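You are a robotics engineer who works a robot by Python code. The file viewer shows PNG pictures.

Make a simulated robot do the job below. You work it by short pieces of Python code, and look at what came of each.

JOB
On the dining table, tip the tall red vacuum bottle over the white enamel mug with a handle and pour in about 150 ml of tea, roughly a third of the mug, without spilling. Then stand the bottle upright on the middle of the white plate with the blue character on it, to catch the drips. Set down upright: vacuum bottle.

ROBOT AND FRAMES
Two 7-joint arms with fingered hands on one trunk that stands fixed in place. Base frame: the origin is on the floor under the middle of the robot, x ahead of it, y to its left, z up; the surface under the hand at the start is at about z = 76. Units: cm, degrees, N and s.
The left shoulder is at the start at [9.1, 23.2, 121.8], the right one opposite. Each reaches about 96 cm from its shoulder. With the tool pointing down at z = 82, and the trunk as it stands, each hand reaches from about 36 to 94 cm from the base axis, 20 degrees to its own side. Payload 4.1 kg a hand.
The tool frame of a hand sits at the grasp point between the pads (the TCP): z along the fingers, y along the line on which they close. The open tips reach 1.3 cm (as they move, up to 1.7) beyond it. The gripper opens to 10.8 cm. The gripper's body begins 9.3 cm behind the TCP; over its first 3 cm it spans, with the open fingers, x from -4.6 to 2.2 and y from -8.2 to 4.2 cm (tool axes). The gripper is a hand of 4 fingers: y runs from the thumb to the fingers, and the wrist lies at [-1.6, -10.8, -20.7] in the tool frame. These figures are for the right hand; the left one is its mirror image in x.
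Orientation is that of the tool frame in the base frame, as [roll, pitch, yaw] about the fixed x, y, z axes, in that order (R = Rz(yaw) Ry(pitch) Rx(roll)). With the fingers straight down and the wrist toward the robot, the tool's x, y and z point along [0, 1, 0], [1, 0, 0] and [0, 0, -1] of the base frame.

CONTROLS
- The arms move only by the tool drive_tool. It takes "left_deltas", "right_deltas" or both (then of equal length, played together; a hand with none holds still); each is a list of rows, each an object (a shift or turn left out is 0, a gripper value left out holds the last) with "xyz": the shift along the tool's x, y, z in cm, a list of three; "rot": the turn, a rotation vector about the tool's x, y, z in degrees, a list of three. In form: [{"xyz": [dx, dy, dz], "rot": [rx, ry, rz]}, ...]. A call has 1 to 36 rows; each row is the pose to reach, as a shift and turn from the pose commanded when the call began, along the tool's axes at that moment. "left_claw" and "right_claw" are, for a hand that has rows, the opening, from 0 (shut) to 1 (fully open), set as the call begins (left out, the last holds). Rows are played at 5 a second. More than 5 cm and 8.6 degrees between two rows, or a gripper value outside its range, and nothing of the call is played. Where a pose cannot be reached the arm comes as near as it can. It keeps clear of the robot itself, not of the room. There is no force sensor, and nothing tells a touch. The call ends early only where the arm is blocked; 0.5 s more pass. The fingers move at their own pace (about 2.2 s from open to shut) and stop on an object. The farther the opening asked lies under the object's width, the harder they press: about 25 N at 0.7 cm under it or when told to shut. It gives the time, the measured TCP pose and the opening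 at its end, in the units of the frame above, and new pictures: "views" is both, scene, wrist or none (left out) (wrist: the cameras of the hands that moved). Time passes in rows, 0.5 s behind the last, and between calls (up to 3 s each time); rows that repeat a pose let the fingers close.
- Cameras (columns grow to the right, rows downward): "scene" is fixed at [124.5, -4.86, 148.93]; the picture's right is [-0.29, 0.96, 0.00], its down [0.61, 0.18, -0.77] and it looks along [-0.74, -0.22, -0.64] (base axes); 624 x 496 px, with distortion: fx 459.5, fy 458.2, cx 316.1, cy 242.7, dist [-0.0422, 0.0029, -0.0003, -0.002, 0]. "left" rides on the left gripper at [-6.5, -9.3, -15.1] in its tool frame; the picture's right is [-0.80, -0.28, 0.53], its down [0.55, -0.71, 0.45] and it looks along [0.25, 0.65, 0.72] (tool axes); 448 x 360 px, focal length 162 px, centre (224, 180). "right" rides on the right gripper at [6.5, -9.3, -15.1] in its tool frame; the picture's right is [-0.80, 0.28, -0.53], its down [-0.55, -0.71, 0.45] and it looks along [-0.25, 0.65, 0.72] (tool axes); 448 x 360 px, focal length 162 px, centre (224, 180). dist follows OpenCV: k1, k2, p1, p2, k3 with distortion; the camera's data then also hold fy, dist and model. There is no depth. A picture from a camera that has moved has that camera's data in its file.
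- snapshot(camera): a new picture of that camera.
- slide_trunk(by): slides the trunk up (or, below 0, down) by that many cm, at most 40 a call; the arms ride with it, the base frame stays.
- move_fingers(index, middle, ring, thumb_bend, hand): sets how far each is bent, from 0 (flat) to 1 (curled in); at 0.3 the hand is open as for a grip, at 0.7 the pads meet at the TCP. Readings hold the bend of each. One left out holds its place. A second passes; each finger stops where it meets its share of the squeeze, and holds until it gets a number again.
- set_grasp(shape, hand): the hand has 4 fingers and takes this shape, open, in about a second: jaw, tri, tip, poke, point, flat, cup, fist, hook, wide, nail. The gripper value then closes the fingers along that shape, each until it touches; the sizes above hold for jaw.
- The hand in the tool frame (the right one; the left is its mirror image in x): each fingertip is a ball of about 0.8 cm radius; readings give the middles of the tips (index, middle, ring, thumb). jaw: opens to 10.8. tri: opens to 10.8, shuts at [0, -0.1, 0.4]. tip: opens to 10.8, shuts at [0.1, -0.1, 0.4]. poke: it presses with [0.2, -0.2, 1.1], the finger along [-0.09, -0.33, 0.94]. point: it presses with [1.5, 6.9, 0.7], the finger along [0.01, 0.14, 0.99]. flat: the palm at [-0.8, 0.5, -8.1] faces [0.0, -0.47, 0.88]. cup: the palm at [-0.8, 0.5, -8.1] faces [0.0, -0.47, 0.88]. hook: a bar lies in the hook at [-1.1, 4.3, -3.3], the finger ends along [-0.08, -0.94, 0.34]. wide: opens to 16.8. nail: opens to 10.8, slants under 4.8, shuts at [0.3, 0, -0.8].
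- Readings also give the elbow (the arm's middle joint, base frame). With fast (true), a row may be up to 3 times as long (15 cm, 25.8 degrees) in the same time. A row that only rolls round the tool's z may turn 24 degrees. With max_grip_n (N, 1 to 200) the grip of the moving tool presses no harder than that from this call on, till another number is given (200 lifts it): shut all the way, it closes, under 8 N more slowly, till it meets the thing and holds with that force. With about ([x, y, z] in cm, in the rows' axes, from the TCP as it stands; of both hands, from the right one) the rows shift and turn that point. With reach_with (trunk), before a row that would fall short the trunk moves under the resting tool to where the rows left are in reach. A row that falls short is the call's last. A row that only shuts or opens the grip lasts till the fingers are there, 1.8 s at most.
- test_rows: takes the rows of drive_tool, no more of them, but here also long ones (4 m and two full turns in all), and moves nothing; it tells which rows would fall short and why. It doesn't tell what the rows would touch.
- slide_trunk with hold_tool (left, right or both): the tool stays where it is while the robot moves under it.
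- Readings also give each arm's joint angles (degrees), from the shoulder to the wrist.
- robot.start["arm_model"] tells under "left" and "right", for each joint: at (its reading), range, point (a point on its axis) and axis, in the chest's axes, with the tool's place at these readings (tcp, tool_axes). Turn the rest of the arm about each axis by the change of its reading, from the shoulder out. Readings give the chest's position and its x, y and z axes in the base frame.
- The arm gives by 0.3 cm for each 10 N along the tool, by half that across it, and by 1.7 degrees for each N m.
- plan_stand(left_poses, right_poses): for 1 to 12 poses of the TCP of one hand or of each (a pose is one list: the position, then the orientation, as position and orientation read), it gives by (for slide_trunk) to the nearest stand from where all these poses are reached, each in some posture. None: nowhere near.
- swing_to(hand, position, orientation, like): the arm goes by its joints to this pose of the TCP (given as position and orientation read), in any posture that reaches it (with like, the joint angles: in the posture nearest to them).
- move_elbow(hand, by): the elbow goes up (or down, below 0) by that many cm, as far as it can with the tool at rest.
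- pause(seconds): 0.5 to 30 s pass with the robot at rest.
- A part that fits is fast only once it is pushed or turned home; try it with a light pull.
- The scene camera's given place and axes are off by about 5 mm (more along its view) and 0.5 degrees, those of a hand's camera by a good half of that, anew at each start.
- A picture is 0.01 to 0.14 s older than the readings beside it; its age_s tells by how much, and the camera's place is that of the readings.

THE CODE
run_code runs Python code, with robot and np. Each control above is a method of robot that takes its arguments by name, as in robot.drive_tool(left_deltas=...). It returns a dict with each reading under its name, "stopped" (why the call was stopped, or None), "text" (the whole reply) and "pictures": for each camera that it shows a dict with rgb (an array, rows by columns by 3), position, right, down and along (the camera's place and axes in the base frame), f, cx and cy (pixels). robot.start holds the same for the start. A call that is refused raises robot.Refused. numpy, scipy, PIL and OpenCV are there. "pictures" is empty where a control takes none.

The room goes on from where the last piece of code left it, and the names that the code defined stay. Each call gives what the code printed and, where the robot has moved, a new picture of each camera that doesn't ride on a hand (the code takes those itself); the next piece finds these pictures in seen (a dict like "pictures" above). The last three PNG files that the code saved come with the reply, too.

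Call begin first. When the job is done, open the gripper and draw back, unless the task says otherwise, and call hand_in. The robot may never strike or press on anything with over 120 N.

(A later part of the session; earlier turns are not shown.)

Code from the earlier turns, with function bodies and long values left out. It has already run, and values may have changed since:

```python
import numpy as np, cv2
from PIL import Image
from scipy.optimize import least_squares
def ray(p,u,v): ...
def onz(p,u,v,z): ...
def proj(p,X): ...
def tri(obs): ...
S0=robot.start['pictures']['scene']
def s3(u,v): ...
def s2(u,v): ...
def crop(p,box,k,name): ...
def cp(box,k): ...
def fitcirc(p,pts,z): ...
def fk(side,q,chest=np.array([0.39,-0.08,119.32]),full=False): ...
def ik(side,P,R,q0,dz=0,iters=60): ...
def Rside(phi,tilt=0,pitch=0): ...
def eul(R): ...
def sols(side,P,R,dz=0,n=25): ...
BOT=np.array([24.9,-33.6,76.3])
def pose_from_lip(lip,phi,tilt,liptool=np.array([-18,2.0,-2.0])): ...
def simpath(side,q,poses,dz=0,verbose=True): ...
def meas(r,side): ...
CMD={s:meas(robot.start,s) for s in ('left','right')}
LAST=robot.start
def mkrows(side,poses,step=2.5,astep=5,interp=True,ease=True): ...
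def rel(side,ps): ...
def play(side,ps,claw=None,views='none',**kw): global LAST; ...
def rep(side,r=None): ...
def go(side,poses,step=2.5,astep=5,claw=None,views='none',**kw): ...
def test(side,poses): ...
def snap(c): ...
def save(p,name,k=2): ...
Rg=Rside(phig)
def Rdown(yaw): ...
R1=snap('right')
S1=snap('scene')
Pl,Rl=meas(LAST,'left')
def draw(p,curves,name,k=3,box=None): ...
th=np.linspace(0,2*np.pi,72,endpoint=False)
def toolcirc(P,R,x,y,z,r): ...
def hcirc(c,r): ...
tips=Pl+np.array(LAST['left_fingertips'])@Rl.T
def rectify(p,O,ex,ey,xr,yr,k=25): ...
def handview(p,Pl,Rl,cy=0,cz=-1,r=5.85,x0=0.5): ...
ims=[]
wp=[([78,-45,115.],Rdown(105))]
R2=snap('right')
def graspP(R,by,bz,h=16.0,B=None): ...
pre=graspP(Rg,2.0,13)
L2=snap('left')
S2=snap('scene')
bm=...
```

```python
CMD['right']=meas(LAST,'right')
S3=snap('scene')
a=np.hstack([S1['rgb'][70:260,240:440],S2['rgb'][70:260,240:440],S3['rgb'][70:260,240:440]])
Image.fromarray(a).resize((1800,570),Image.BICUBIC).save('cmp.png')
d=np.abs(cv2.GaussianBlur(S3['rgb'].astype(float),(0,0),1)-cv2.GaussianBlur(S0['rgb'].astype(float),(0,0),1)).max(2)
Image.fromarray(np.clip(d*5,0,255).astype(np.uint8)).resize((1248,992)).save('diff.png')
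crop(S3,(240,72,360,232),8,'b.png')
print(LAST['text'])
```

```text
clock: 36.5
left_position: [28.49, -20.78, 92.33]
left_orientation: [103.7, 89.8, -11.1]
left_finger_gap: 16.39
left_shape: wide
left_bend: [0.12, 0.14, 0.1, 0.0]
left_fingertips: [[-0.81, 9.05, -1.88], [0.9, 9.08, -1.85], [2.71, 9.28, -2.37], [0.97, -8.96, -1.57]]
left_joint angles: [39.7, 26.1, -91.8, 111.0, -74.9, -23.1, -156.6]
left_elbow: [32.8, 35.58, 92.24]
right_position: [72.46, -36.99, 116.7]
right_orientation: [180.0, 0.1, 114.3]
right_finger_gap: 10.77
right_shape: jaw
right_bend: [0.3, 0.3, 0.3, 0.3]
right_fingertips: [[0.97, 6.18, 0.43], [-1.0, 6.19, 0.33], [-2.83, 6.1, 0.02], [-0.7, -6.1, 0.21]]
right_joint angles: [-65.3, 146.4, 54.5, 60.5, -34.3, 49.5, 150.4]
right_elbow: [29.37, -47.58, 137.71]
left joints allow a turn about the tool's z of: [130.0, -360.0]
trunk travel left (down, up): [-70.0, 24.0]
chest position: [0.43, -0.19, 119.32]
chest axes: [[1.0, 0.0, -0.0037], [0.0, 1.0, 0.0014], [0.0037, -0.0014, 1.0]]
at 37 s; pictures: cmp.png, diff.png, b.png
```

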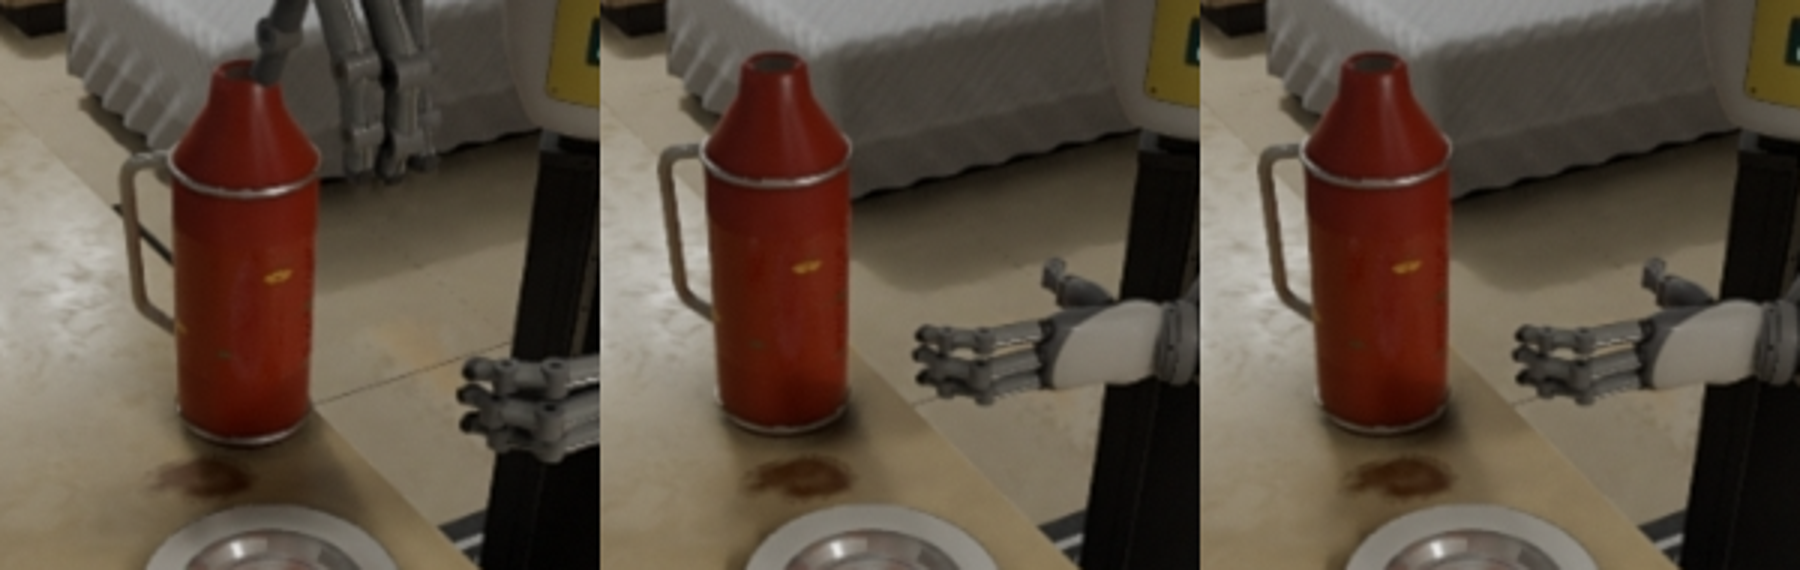

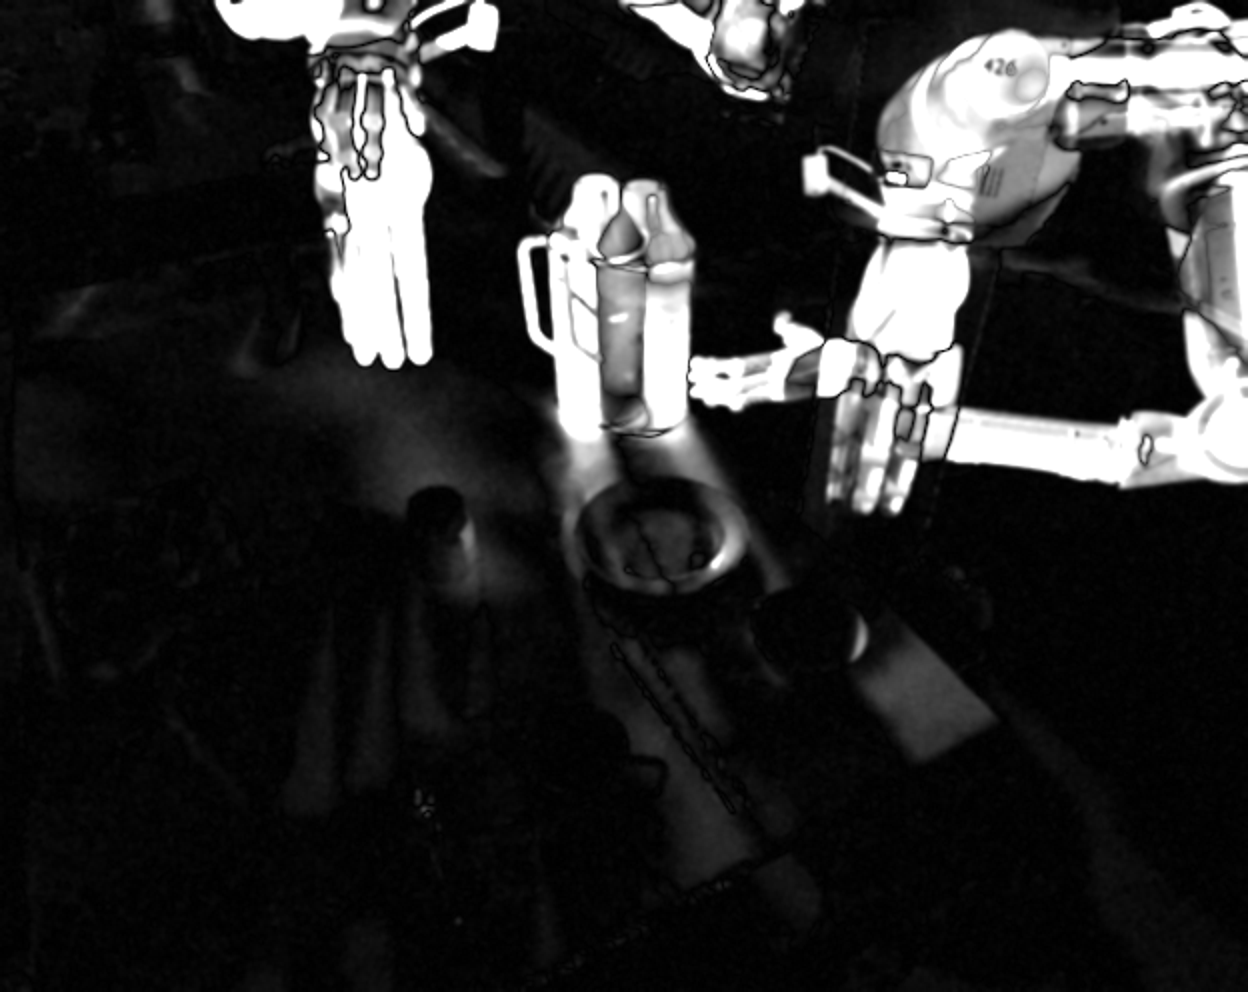

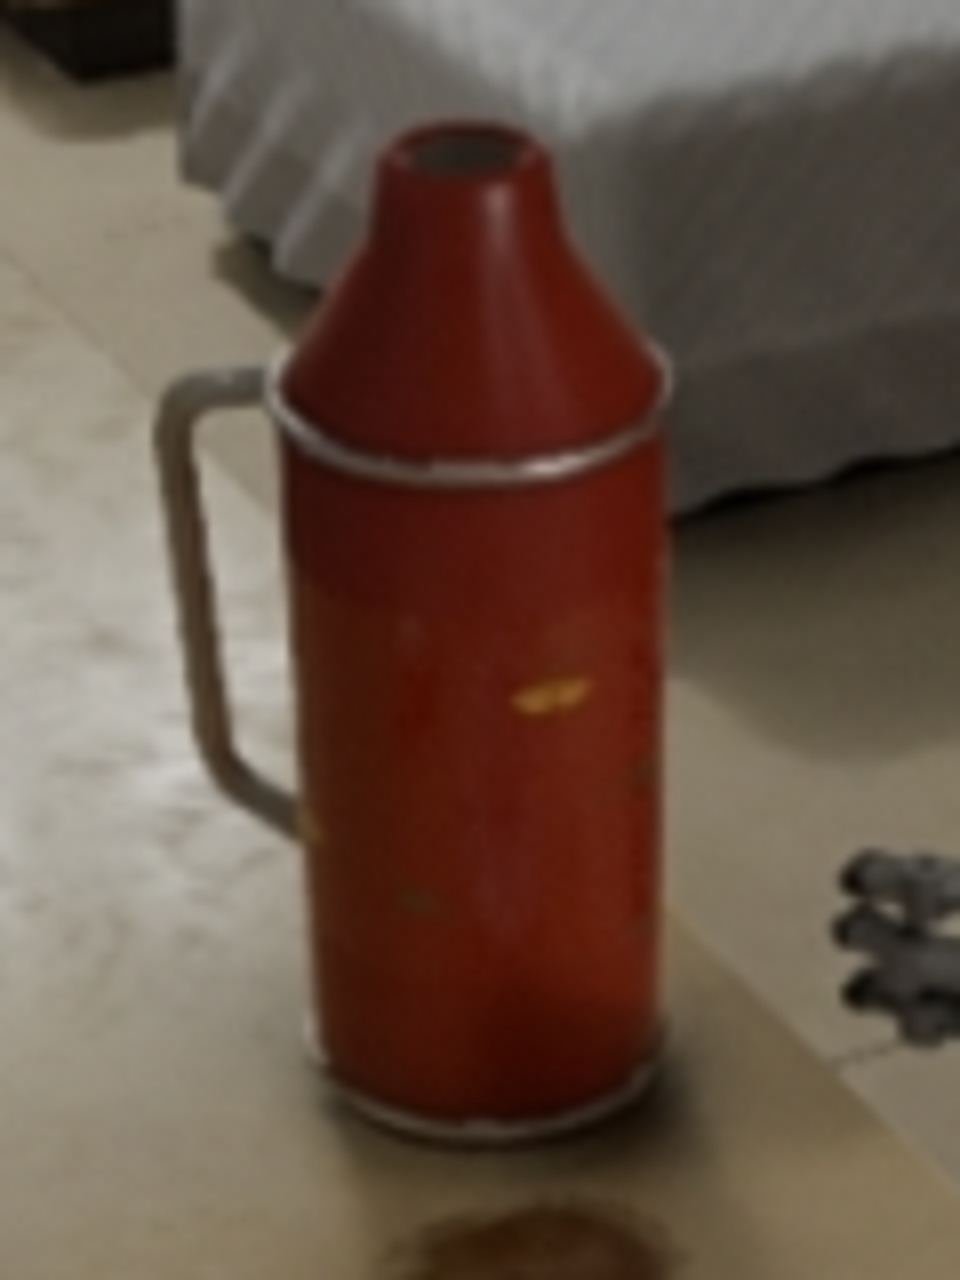

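```python
cb2=cp((240,72),8)
def s3l(u,v): return s3(u,v)
# silhouette points: ray distance from the axis equals the radius
sideS=[cb2(*a) for a in [(283,480),(293,650),(308,950),(667,480),(664,650),(661,950)]]
sideL=[s3(*a) for a in [(645,643),(740,584),(830,527),(720,797),(800,756),(940,688)]]
shS=[cb2(*a) for a in [(270,385),(300,430),(380,465),(470,475),(560,465),(635,430),(669,385)]]
moS=[cb2(*a) for a in [(382,160),(410,130),(467,120),(525,130),(552,160)]]
baS=[cb2(*a) for a in [(308,1045),(328,1085),(400,1123),(490,1133),(570,1120),(635,1085)]]
def fitb(x,sideL=sideL,Lp=L2):
    c=x[:2]; res=[]
    for p,pts in ((S3,sideS),(Lp,sideL)):
        for u,v in pts:
            o,d=ray(p,u,v); n=np.array([d[1],-d[0]]);n/=np.linalg.norm(n); res.append(abs(n@(c-o[:2]))-x[2])
    return res
r=least_squares(fitb,[25,-39,5.8]); print(r.x,r.fun)
print('base',fitcirc(S3,baS,76.6))
for z in (100.3,100.7,101): print(fitcirc(S3,shS,z))
c=r.x[:2]
bm=[(hcirc([*c,76.7],6.0),(0,255,0)),(hcirc([*c,100.7],6.0),(0,255,0)),(hcirc([*c,108],2.5),(0,255,0))]
draw(L2,bm,'l.png',6,(180,140,380,300)); draw(S3,bm,'b.png',7,(240,72,360,232))
```

```text
[ 25.66 -39.14   5.99] [-0.12 -0.1   0.01 -0.06 -0.11 -0.11  0.16  0.06  0.03  0.01  0.02  0.21]
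base (array([ 24.53, -39.68,   6.18]), np.float64(0.04342473510074907))
(array([ 24.11, -39.73,   6.08]), np.float64(0.14569808139897056))
(array([ 24.93, -39.44,   6.03]), np.float64(0.14449965999162817))
(array([ 25.55, -39.23,   5.99]), np.float64(0.14360084388718963))
at 37 s; pictures: l.png, b.png
```

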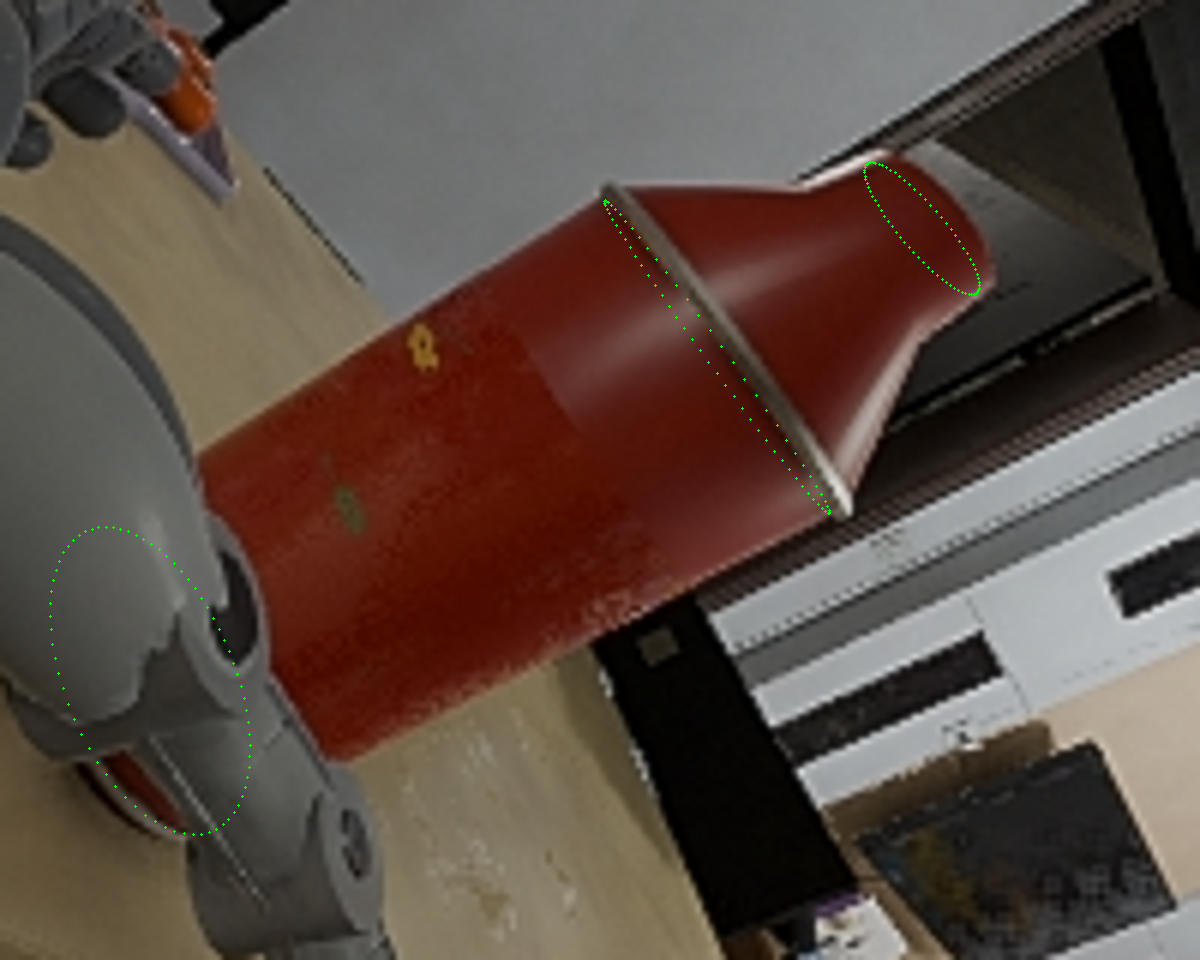

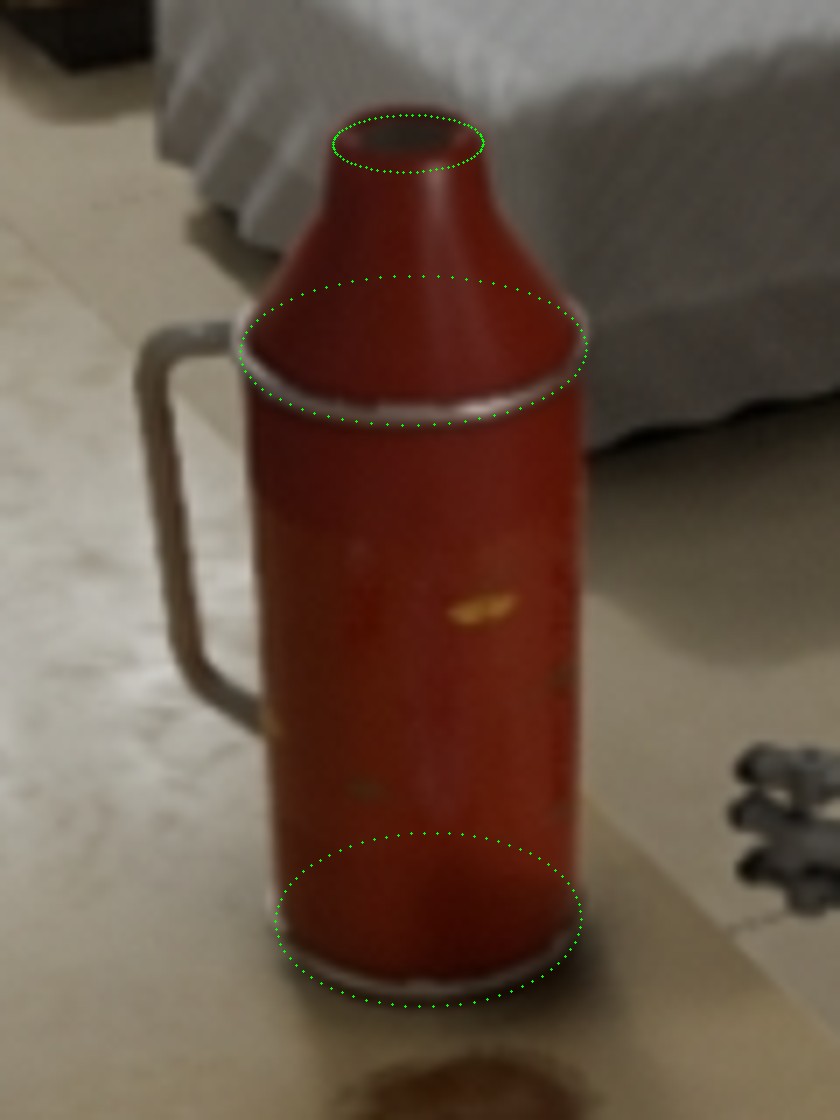

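```python
BOT=np.array([25.6,-39.15,76.3])
def ok(side,poses):
    t=robot.test_rows(**{side+'_deltas':rel(side,[(np.array(P,float),R) for P,R in poses])})['text']
    if not t.startswith('every row is in reach'): print(t); return False
    return True
wp=[(graspP(Rg,1.5,5.5),Rg),(graspP(Rg,0.4,-1.3),Rg),(graspP(Rg,0.4,-1.3)+[0,0,6],Rg)]
assert ok('left',wp)
go('left',wp[:1],step=1.5)
L3=snap('left'); S4=snap('scene')
def botmodel(c,z0=76.3): return [(hcirc([*c[:2],z0+0.4],6.1),(0,255,0)),(hcirc([*c[:2],z0+25],6.15),(0,255,0)),(hcirc([*c[:2],z0+32.2],2.5),(0,255,0))]
draw(L3,botmodel(BOT),'l.png',3); draw(S4,botmodel(BOT),'b.png',5,(240,72,460,262))
P,R,pts,axs=fk('left',LAST['left_joint angles'],np.array(LAST['chest position']),True); print(pts[5],pts[5]+axs[5]*10.5)
```

```text
left t 39.6 P [ 26.51 -33.54  92.37] dP [-0.05 -0.01  0.07] dR [-0.04 -0.2   0.2 ] q [48.5, 6.5, -98.8, 97.5, -63.4, -33.8, -160.0] elb [36.04, 21.22, 93.33] gap 16.39 chest [0.38, -0.29, 119.19]
[ 25.04 -10.    90.73] [28.62 -9.27 80.89]
at 40 s; pictures: scene, l.png, b.png
```

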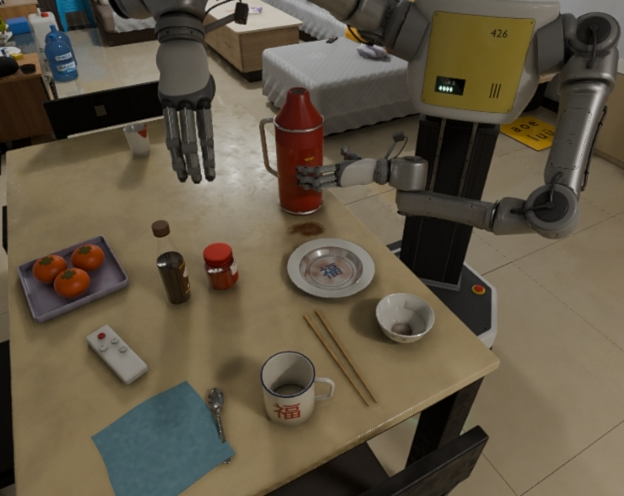

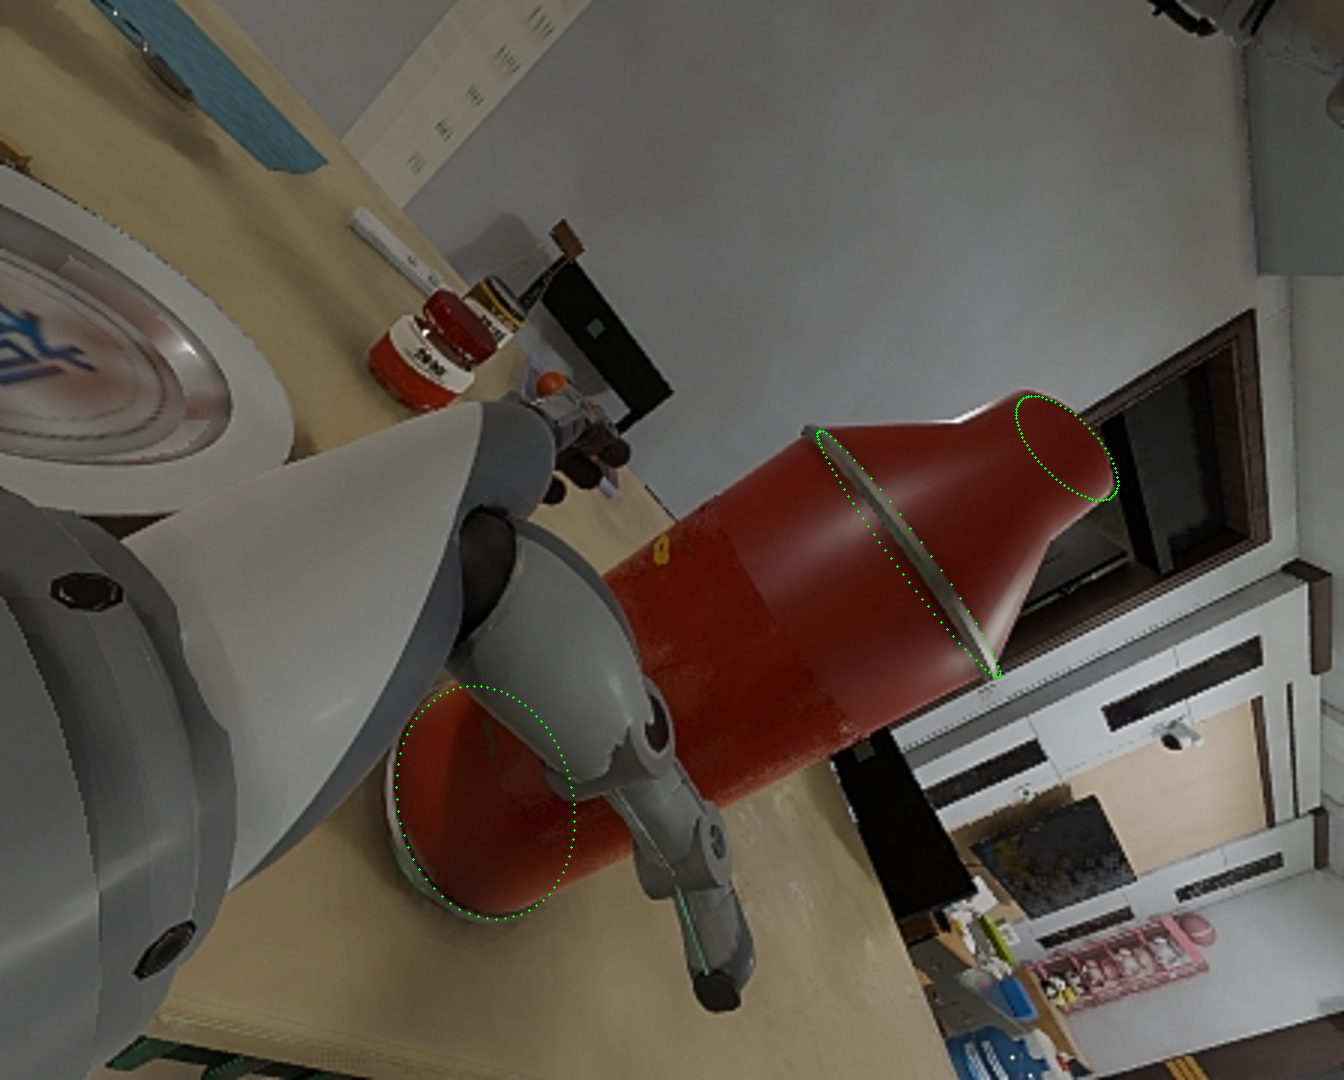

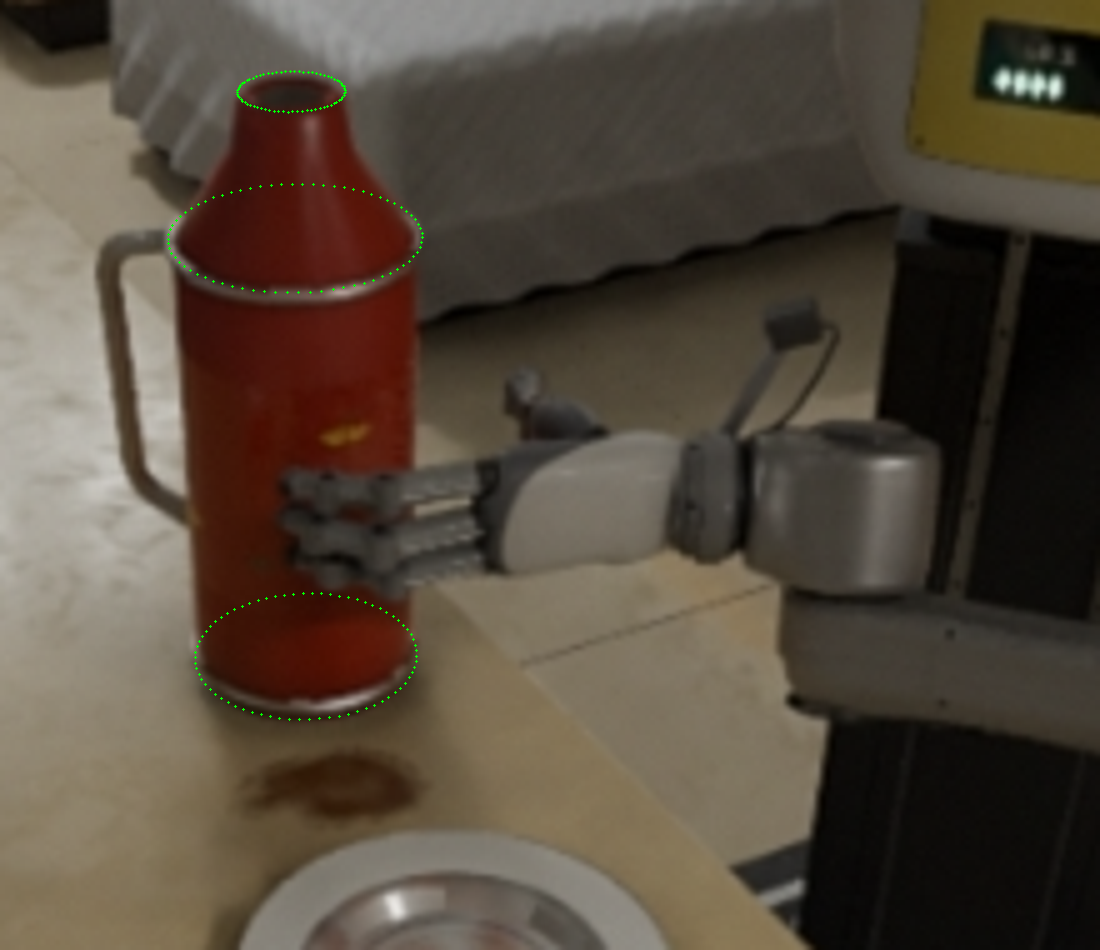

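```python
sideL3=[s3(*a) for a in [(610,572),(700,507),(790,446),(560,887),(730,802),(850,745),(970,690)]]
def fitb2(x):
    c=x[:2]; res=[]
    for p,pts in ((S3,sideS),(L2,sideL),(L3,sideL3)):
        for u,v in pts:
            o,d=ray(p,u,v); n=np.array([d[1],-d[0]]);n/=np.linalg.norm(n); res.append(abs(n@(c-o[:2]))-x[2])
    return res
r=least_squares(fitb2,[25,-39,5.8]); print(r.x,r.fun)
BOT[:2]=r.x[:2]
go('left',[(graspP(Rg,1.2,1.5),Rg),(graspP(Rg,0.5,-1.1),Rg)],step=0.8)
L4=snap('left'); S5=snap('scene')
draw(L4,botmodel(BOT),'l.png',3); draw(S5,botmodel(BOT),'b.png',5,(240,72,460,262))
print(LAST['left_fingertips'])
```

```text
[ 25.73 -39.09   6.03] [-0.14 -0.13 -0.01 -0.13 -0.18 -0.18  0.04 -0.06 -0.08  0.03  0.04  0.23
  0.13  0.21  0.14 -0.11 -0.07  0.05  0.21]
left t 42.9 P [ 24.79 -39.64  92.3 ] dP [-0.02  0.23  0.  ] dR [-0.04 -0.2   0.1 ] q [50.5, -3.3, -100.1, 88.5, -61.0, -35.6, -158.8] elb [35.17, 14.91, 93.8] gap 16.74 chest [0.36, -0.33, 119.44]
[[-0.81, 9.05, -1.88], [0.9, 9.08, -1.85], [2.71, 9.28, -2.37], [1.1, -9.08, -1.69]]
at 43 s; pictures: scene, l.png, b.png
```

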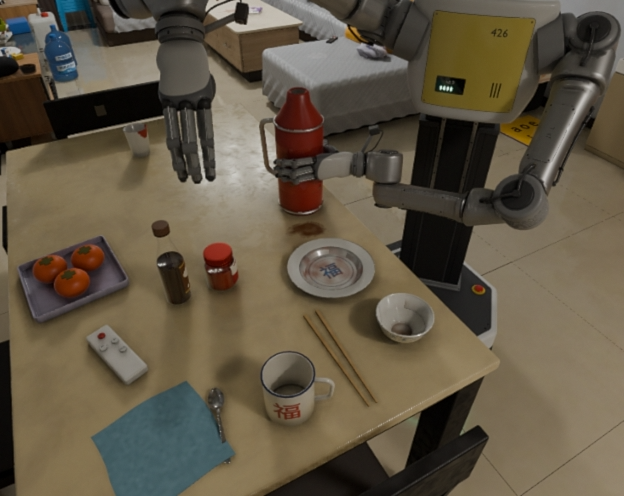

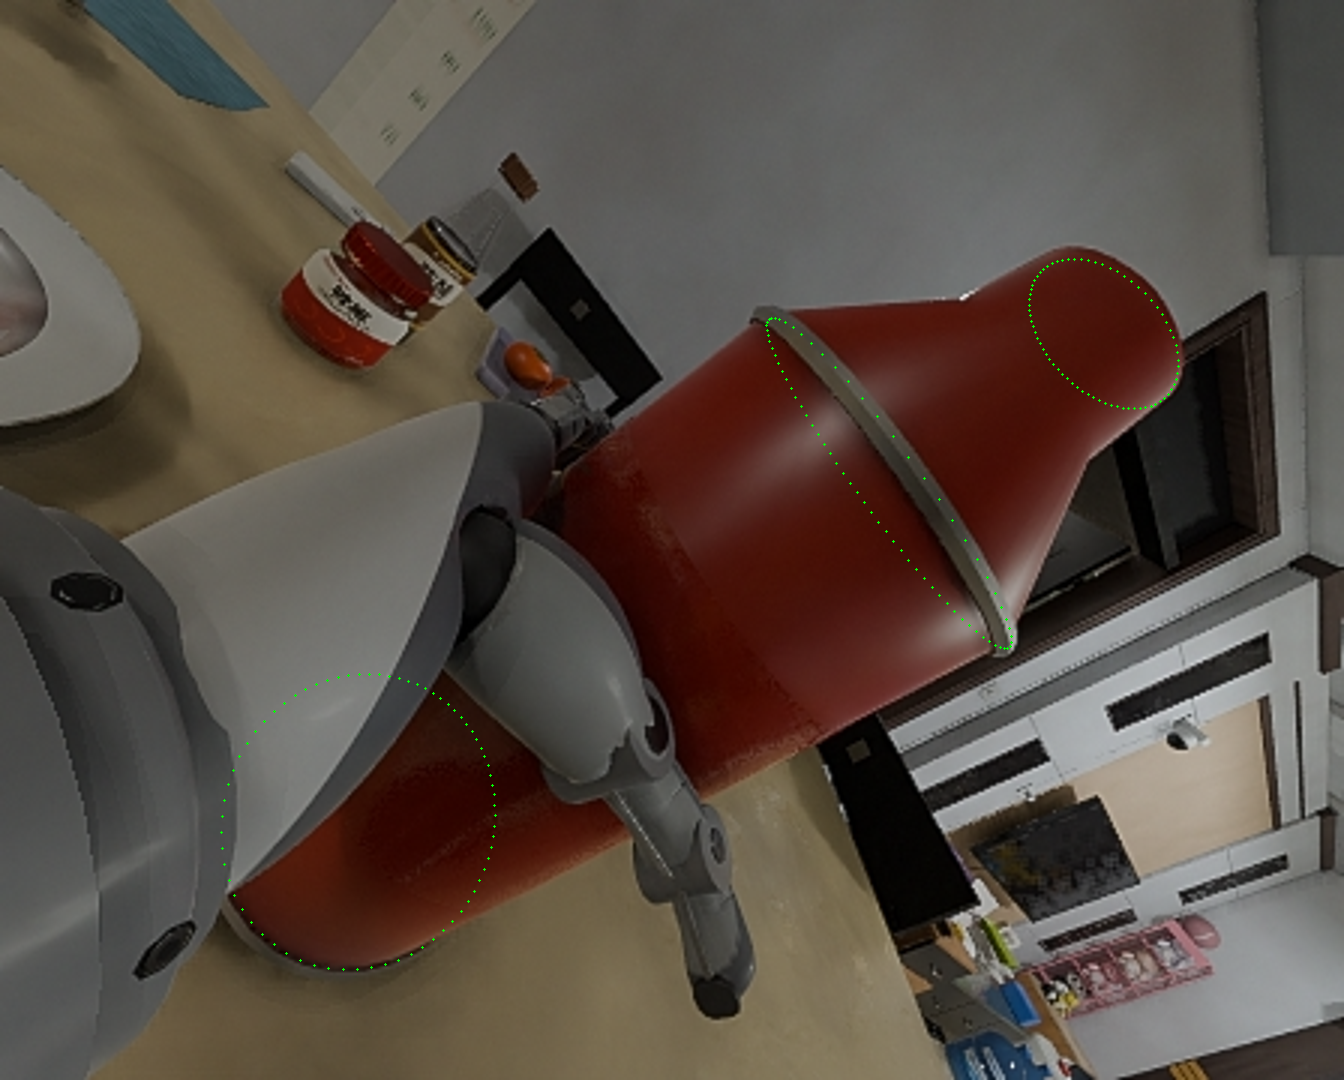

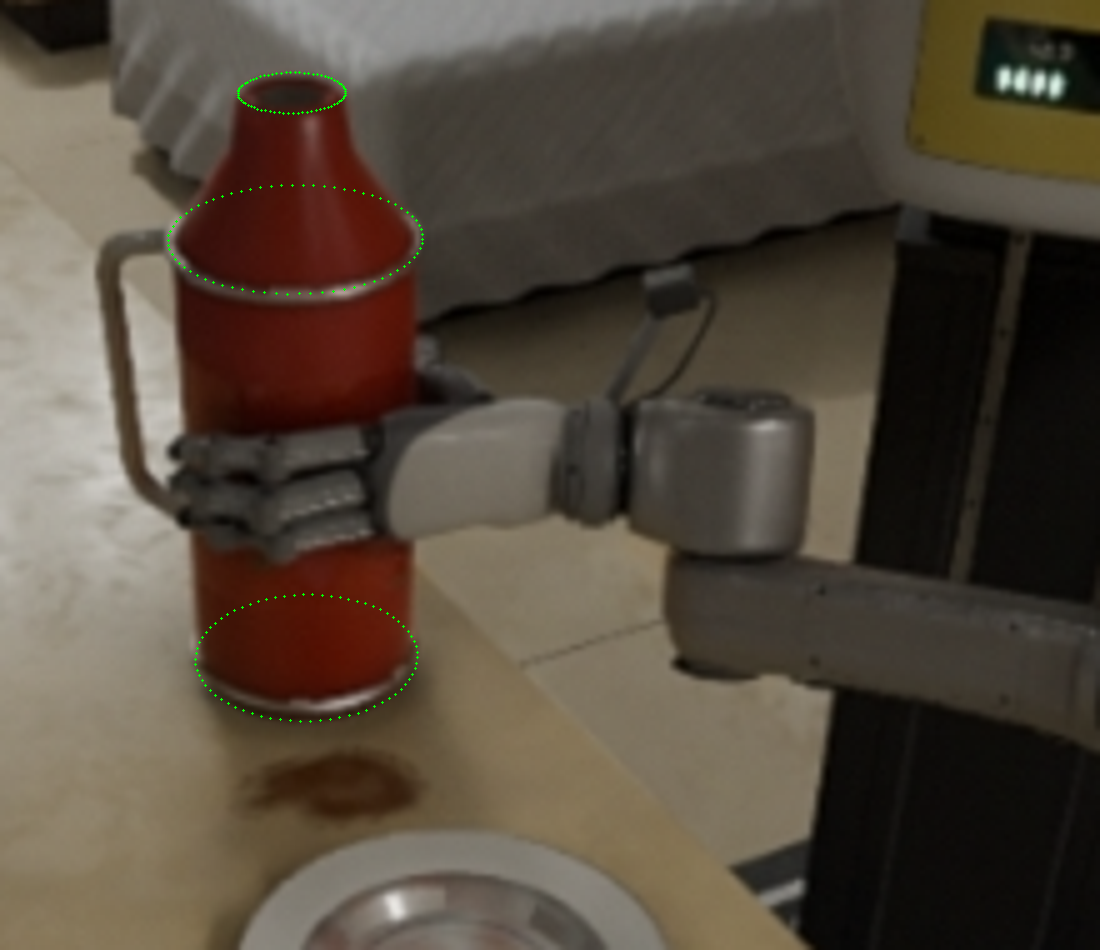

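```python
for c in (0.85,0.75,0.65,0.0):
    r=play('left',[CMD['left']]*(4 if c else 8),claw=c); print(c,r['left_finger_gap'],r['left_bend'],r['left_fingertips']); rep('left')
L5=snap('left'); S6=snap('scene')
draw(L5,botmodel(BOT),'l.png',3); draw(S6,botmodel(BOT),'b.png',5,(240,72,460,262))
print(r['text'])
```

```text
0.85 15.16 [0.19, 0.18, 0.19, 0.0] [[-0.74, 8.19, -1.21], [0.97, 8.41, -1.22], [2.82, 8.18, -1.21], [1.0, -8.51, -1.23]]
left t 49.0 P [ 24.76 -39.61  92.3 ] dP [-0.05  0.26  0.  ] dR [-0.04 -0.2   0.2 ] q [50.5, -3.3, -100.1, 88.6, -60.8, -35.8, -159.0] elb [35.02, 14.84, 93.82] gap 15.16 chest [0.34, -0.31, 119.44]
0.75 15.58 [0.19, 0.18, 0.19, 0.0] [[-0.74, 8.19, -1.21], [0.97, 8.41, -1.22], [2.82, 8.18, -1.21], [1.0, -8.51, -1.23]]
left t 55.2 P [ 24.75 -39.61  92.3 ] dP [-0.06  0.26  0.  ] dR [-0.01 -0.2   0.3 ] q [50.5, -3.3, -100.2, 88.6, -60.7, -35.8, -159.1] elb [35.02, 14.84, 93.82] gap 15.58 chest [0.33, -0.3, 119.44]
0.65 15.19 [0.19, 0.18, 0.19, 0.0] [[-0.74, 8.19, -1.21], [0.97, 8.41, -1.22], [2.82, 8.18, -1.21], [1.0, -8.51, -1.23]]
left t 61.4 P [ 24.76 -39.61  92.29] dP [-0.05  0.26 -0.01] dR [-0.04 -0.2   0.3 ] q [50.5, -3.3, -100.1, 88.5, -60.8, -35.8, -159.0] elb [35.02, 14.84, 93.82] gap 15.19 chest [0.34, -0.31, 119.44]
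0.0 15.2 [0.19, 0.18, 0.19, 0.0] [[-0.74, 8.19, -1.21], [0.97, 8.41, -1.22], [2.82, 8.18, -1.21], [1.0, -8.51, -1.23]]
left t 68.3 P [ 24.76 -39.61  92.29] dP [-0.05  0.26 -0.01] dR [-0.08 -0.18  0.3 ] q [50.4, -3.3, -100.1, 88.5, -60.9, -35.7, -159.0] elb [35.02, 14.85, 93.76] gap 15.2 chest [0.34, -0.31, 119.44]
clock: 68.3
left_position: [24.76, -39.61, 92.29]
left_orientation: [91.1, 89.8, -23.6]
left_finger_gap: 15.2
left_shape: wide
left_bend: [0.19, 0.18, 0.19, 0.0]
left_fingertips: [[-0.74, 8.19, -1.21], [0.97, 8.41, -1.22], [2.82, 8.18, -1.21], [1.0, -8.51, -1.23]]
left_joint angles: [50.4, -3.3, -100.1, 88.5, -60.9, -35.7, -159.0]
left_elbow: [35.02, 14.85, 93.76]
right_position: [72.44, -36.98, 116.73]
right_orientation: [179.9, 0.1, 114.2]
right_finger_gap: 10.77
right_shape: jaw
right_bend: [0.3, 0.3, 0.3, 0.3]
right_fingertips: [[0.97, 6.18, 0.43], [-1.0, 6.19, 0.33], [-2.83, 6.1, 0.02], [-0.7, -6.1, 0.21]]
right_joint angles: [-65.3, 146.4, 54.5, 60.6, -34.3, 49.4, 150.5]
right_elbow: [29.64, -47.87, 137.87]
left joints allow a turn about the tool's z of: [130.0, -100.0]
trunk travel left (down, up): [-70.0, 24.0]
chest position: [0.34, -0.31, 119.44]
chest axes: [[1.0, 0.0, -0.0033], [0.0, 1.0, 0.0017], [0.0033, -0.0017, 1.0]]
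at 69 s; pictures: scene, l.png, b.png
```

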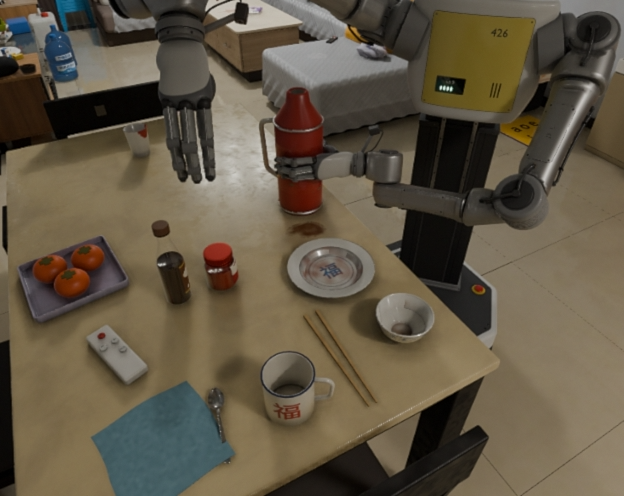

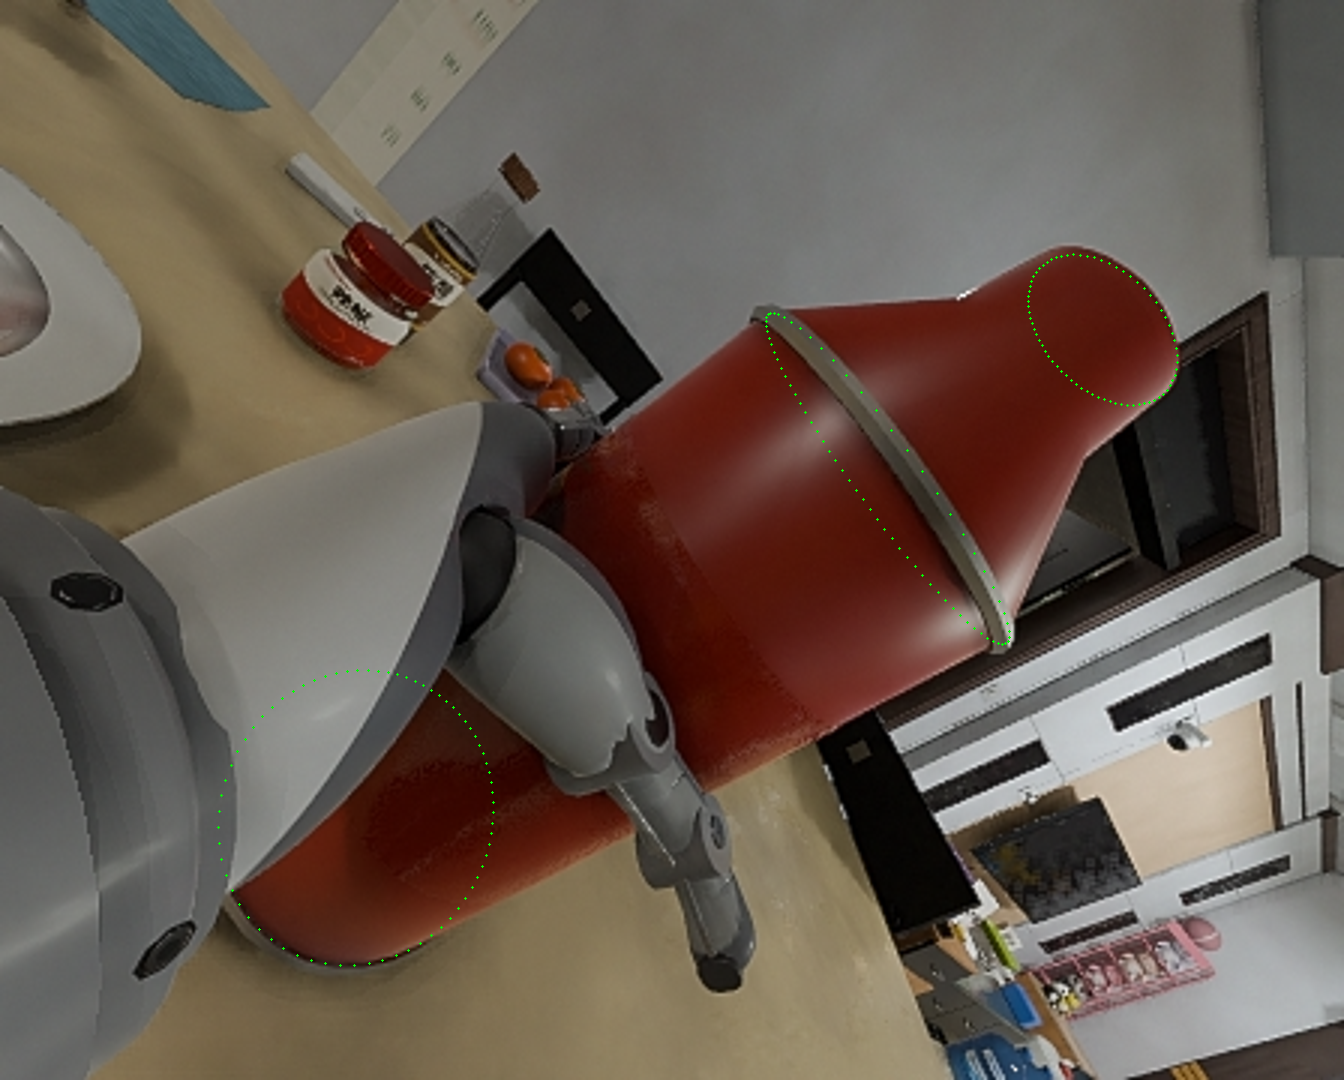

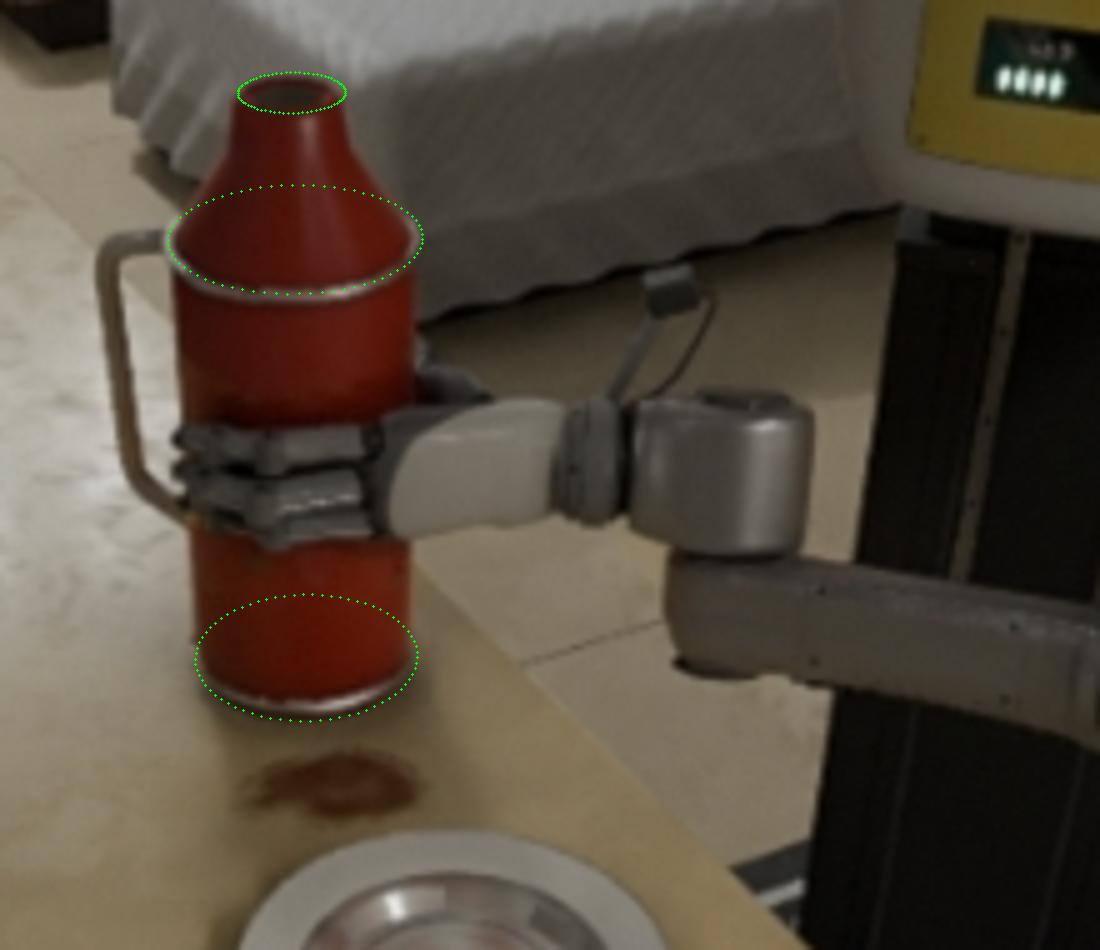

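```python
r=play('left',[CMD['left']]*3,claw=1.0)
BOT2=BOT+Rg[:,2]*0.15
off=np.array([0.05,-0.25,0])   # measured lag of the hand behind its command
go('left',[(graspP(Rg,0.2,0.3,B=BOT2)+off,Rg)],step=0.6)
Pl,Rl=meas(LAST,'left'); print('bottle in tool',Rl.T@(BOT2+[0,0,16]-Pl), LAST['left_fingertips'])
for c in (0.8,0.0):
    r=play('left',[CMD['left']]*(4 if c else 8),claw=c); print(c,r['left_finger_gap'],r['left_bend'],r['left_fingertips']); rep('left')
L5=snap('left'); S6=snap('scene')
draw(L5,botmodel(BOT2),'l.png',3); draw(S6,botmodel(BOT2),'b.png',5,(240,72,460,262))
```

```text
left t 73.0 P [ 25.62 -39.01  92.36] dP [-0.04  0.11  0.06] dR [-0.18 -0.24  0.2 ] q [50.8, -2.0, -99.6, 89.1, -61.6, -35.0, -158.0] elb [35.59, 15.7, 94.32] gap 16.72 chest [0.37, -0.38, 119.44]
bottle in tool [0.06 0.13 0.18] [[-0.87, 9.22, -1.88], [0.83, 9.18, -1.76], [2.77, 9.18, -2.3], [1.02, -9.01, -1.56]]
0.8 13.48 [0.25, 0.24, 0.23, 0.0] [[-0.79, 7.36, -0.42], [1.02, 7.59, -0.35], [2.85, 7.58, -0.8], [0.97, -7.27, -0.44]]
left t 76.3 P [ 25.67 -39.    92.34] dP [0.01 0.12 0.04] dR [-0.18 -0.24  0.2 ] q [50.8, -1.9, -99.6, 89.1, -61.7, -34.9, -157.9] elb [35.59, 15.7, 94.32] gap 13.48 chest [0.38, -0.38, 119.44]
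0.0 11.64 [0.28, 0.28, 0.27, 0.37] [[-0.82, 6.8, -0.03], [1.0, 6.56, 0.14], [2.79, 6.69, -0.26], [0.85, -6.19, 0.14]]
left t 79.0 P [ 25.48 -38.87  92.29] dP [-0.18  0.25 -0.01] dR [-0.3  -0.27  0.1 ] q [50.7, -1.9, -99.6, 89.1, -62.1, -34.8, -157.6] elb [35.59, 15.37, 93.67] gap 11.64 chest [0.35, -0.34, 119.44]
at 79 s; pictures: scene, l.png, b.png
```

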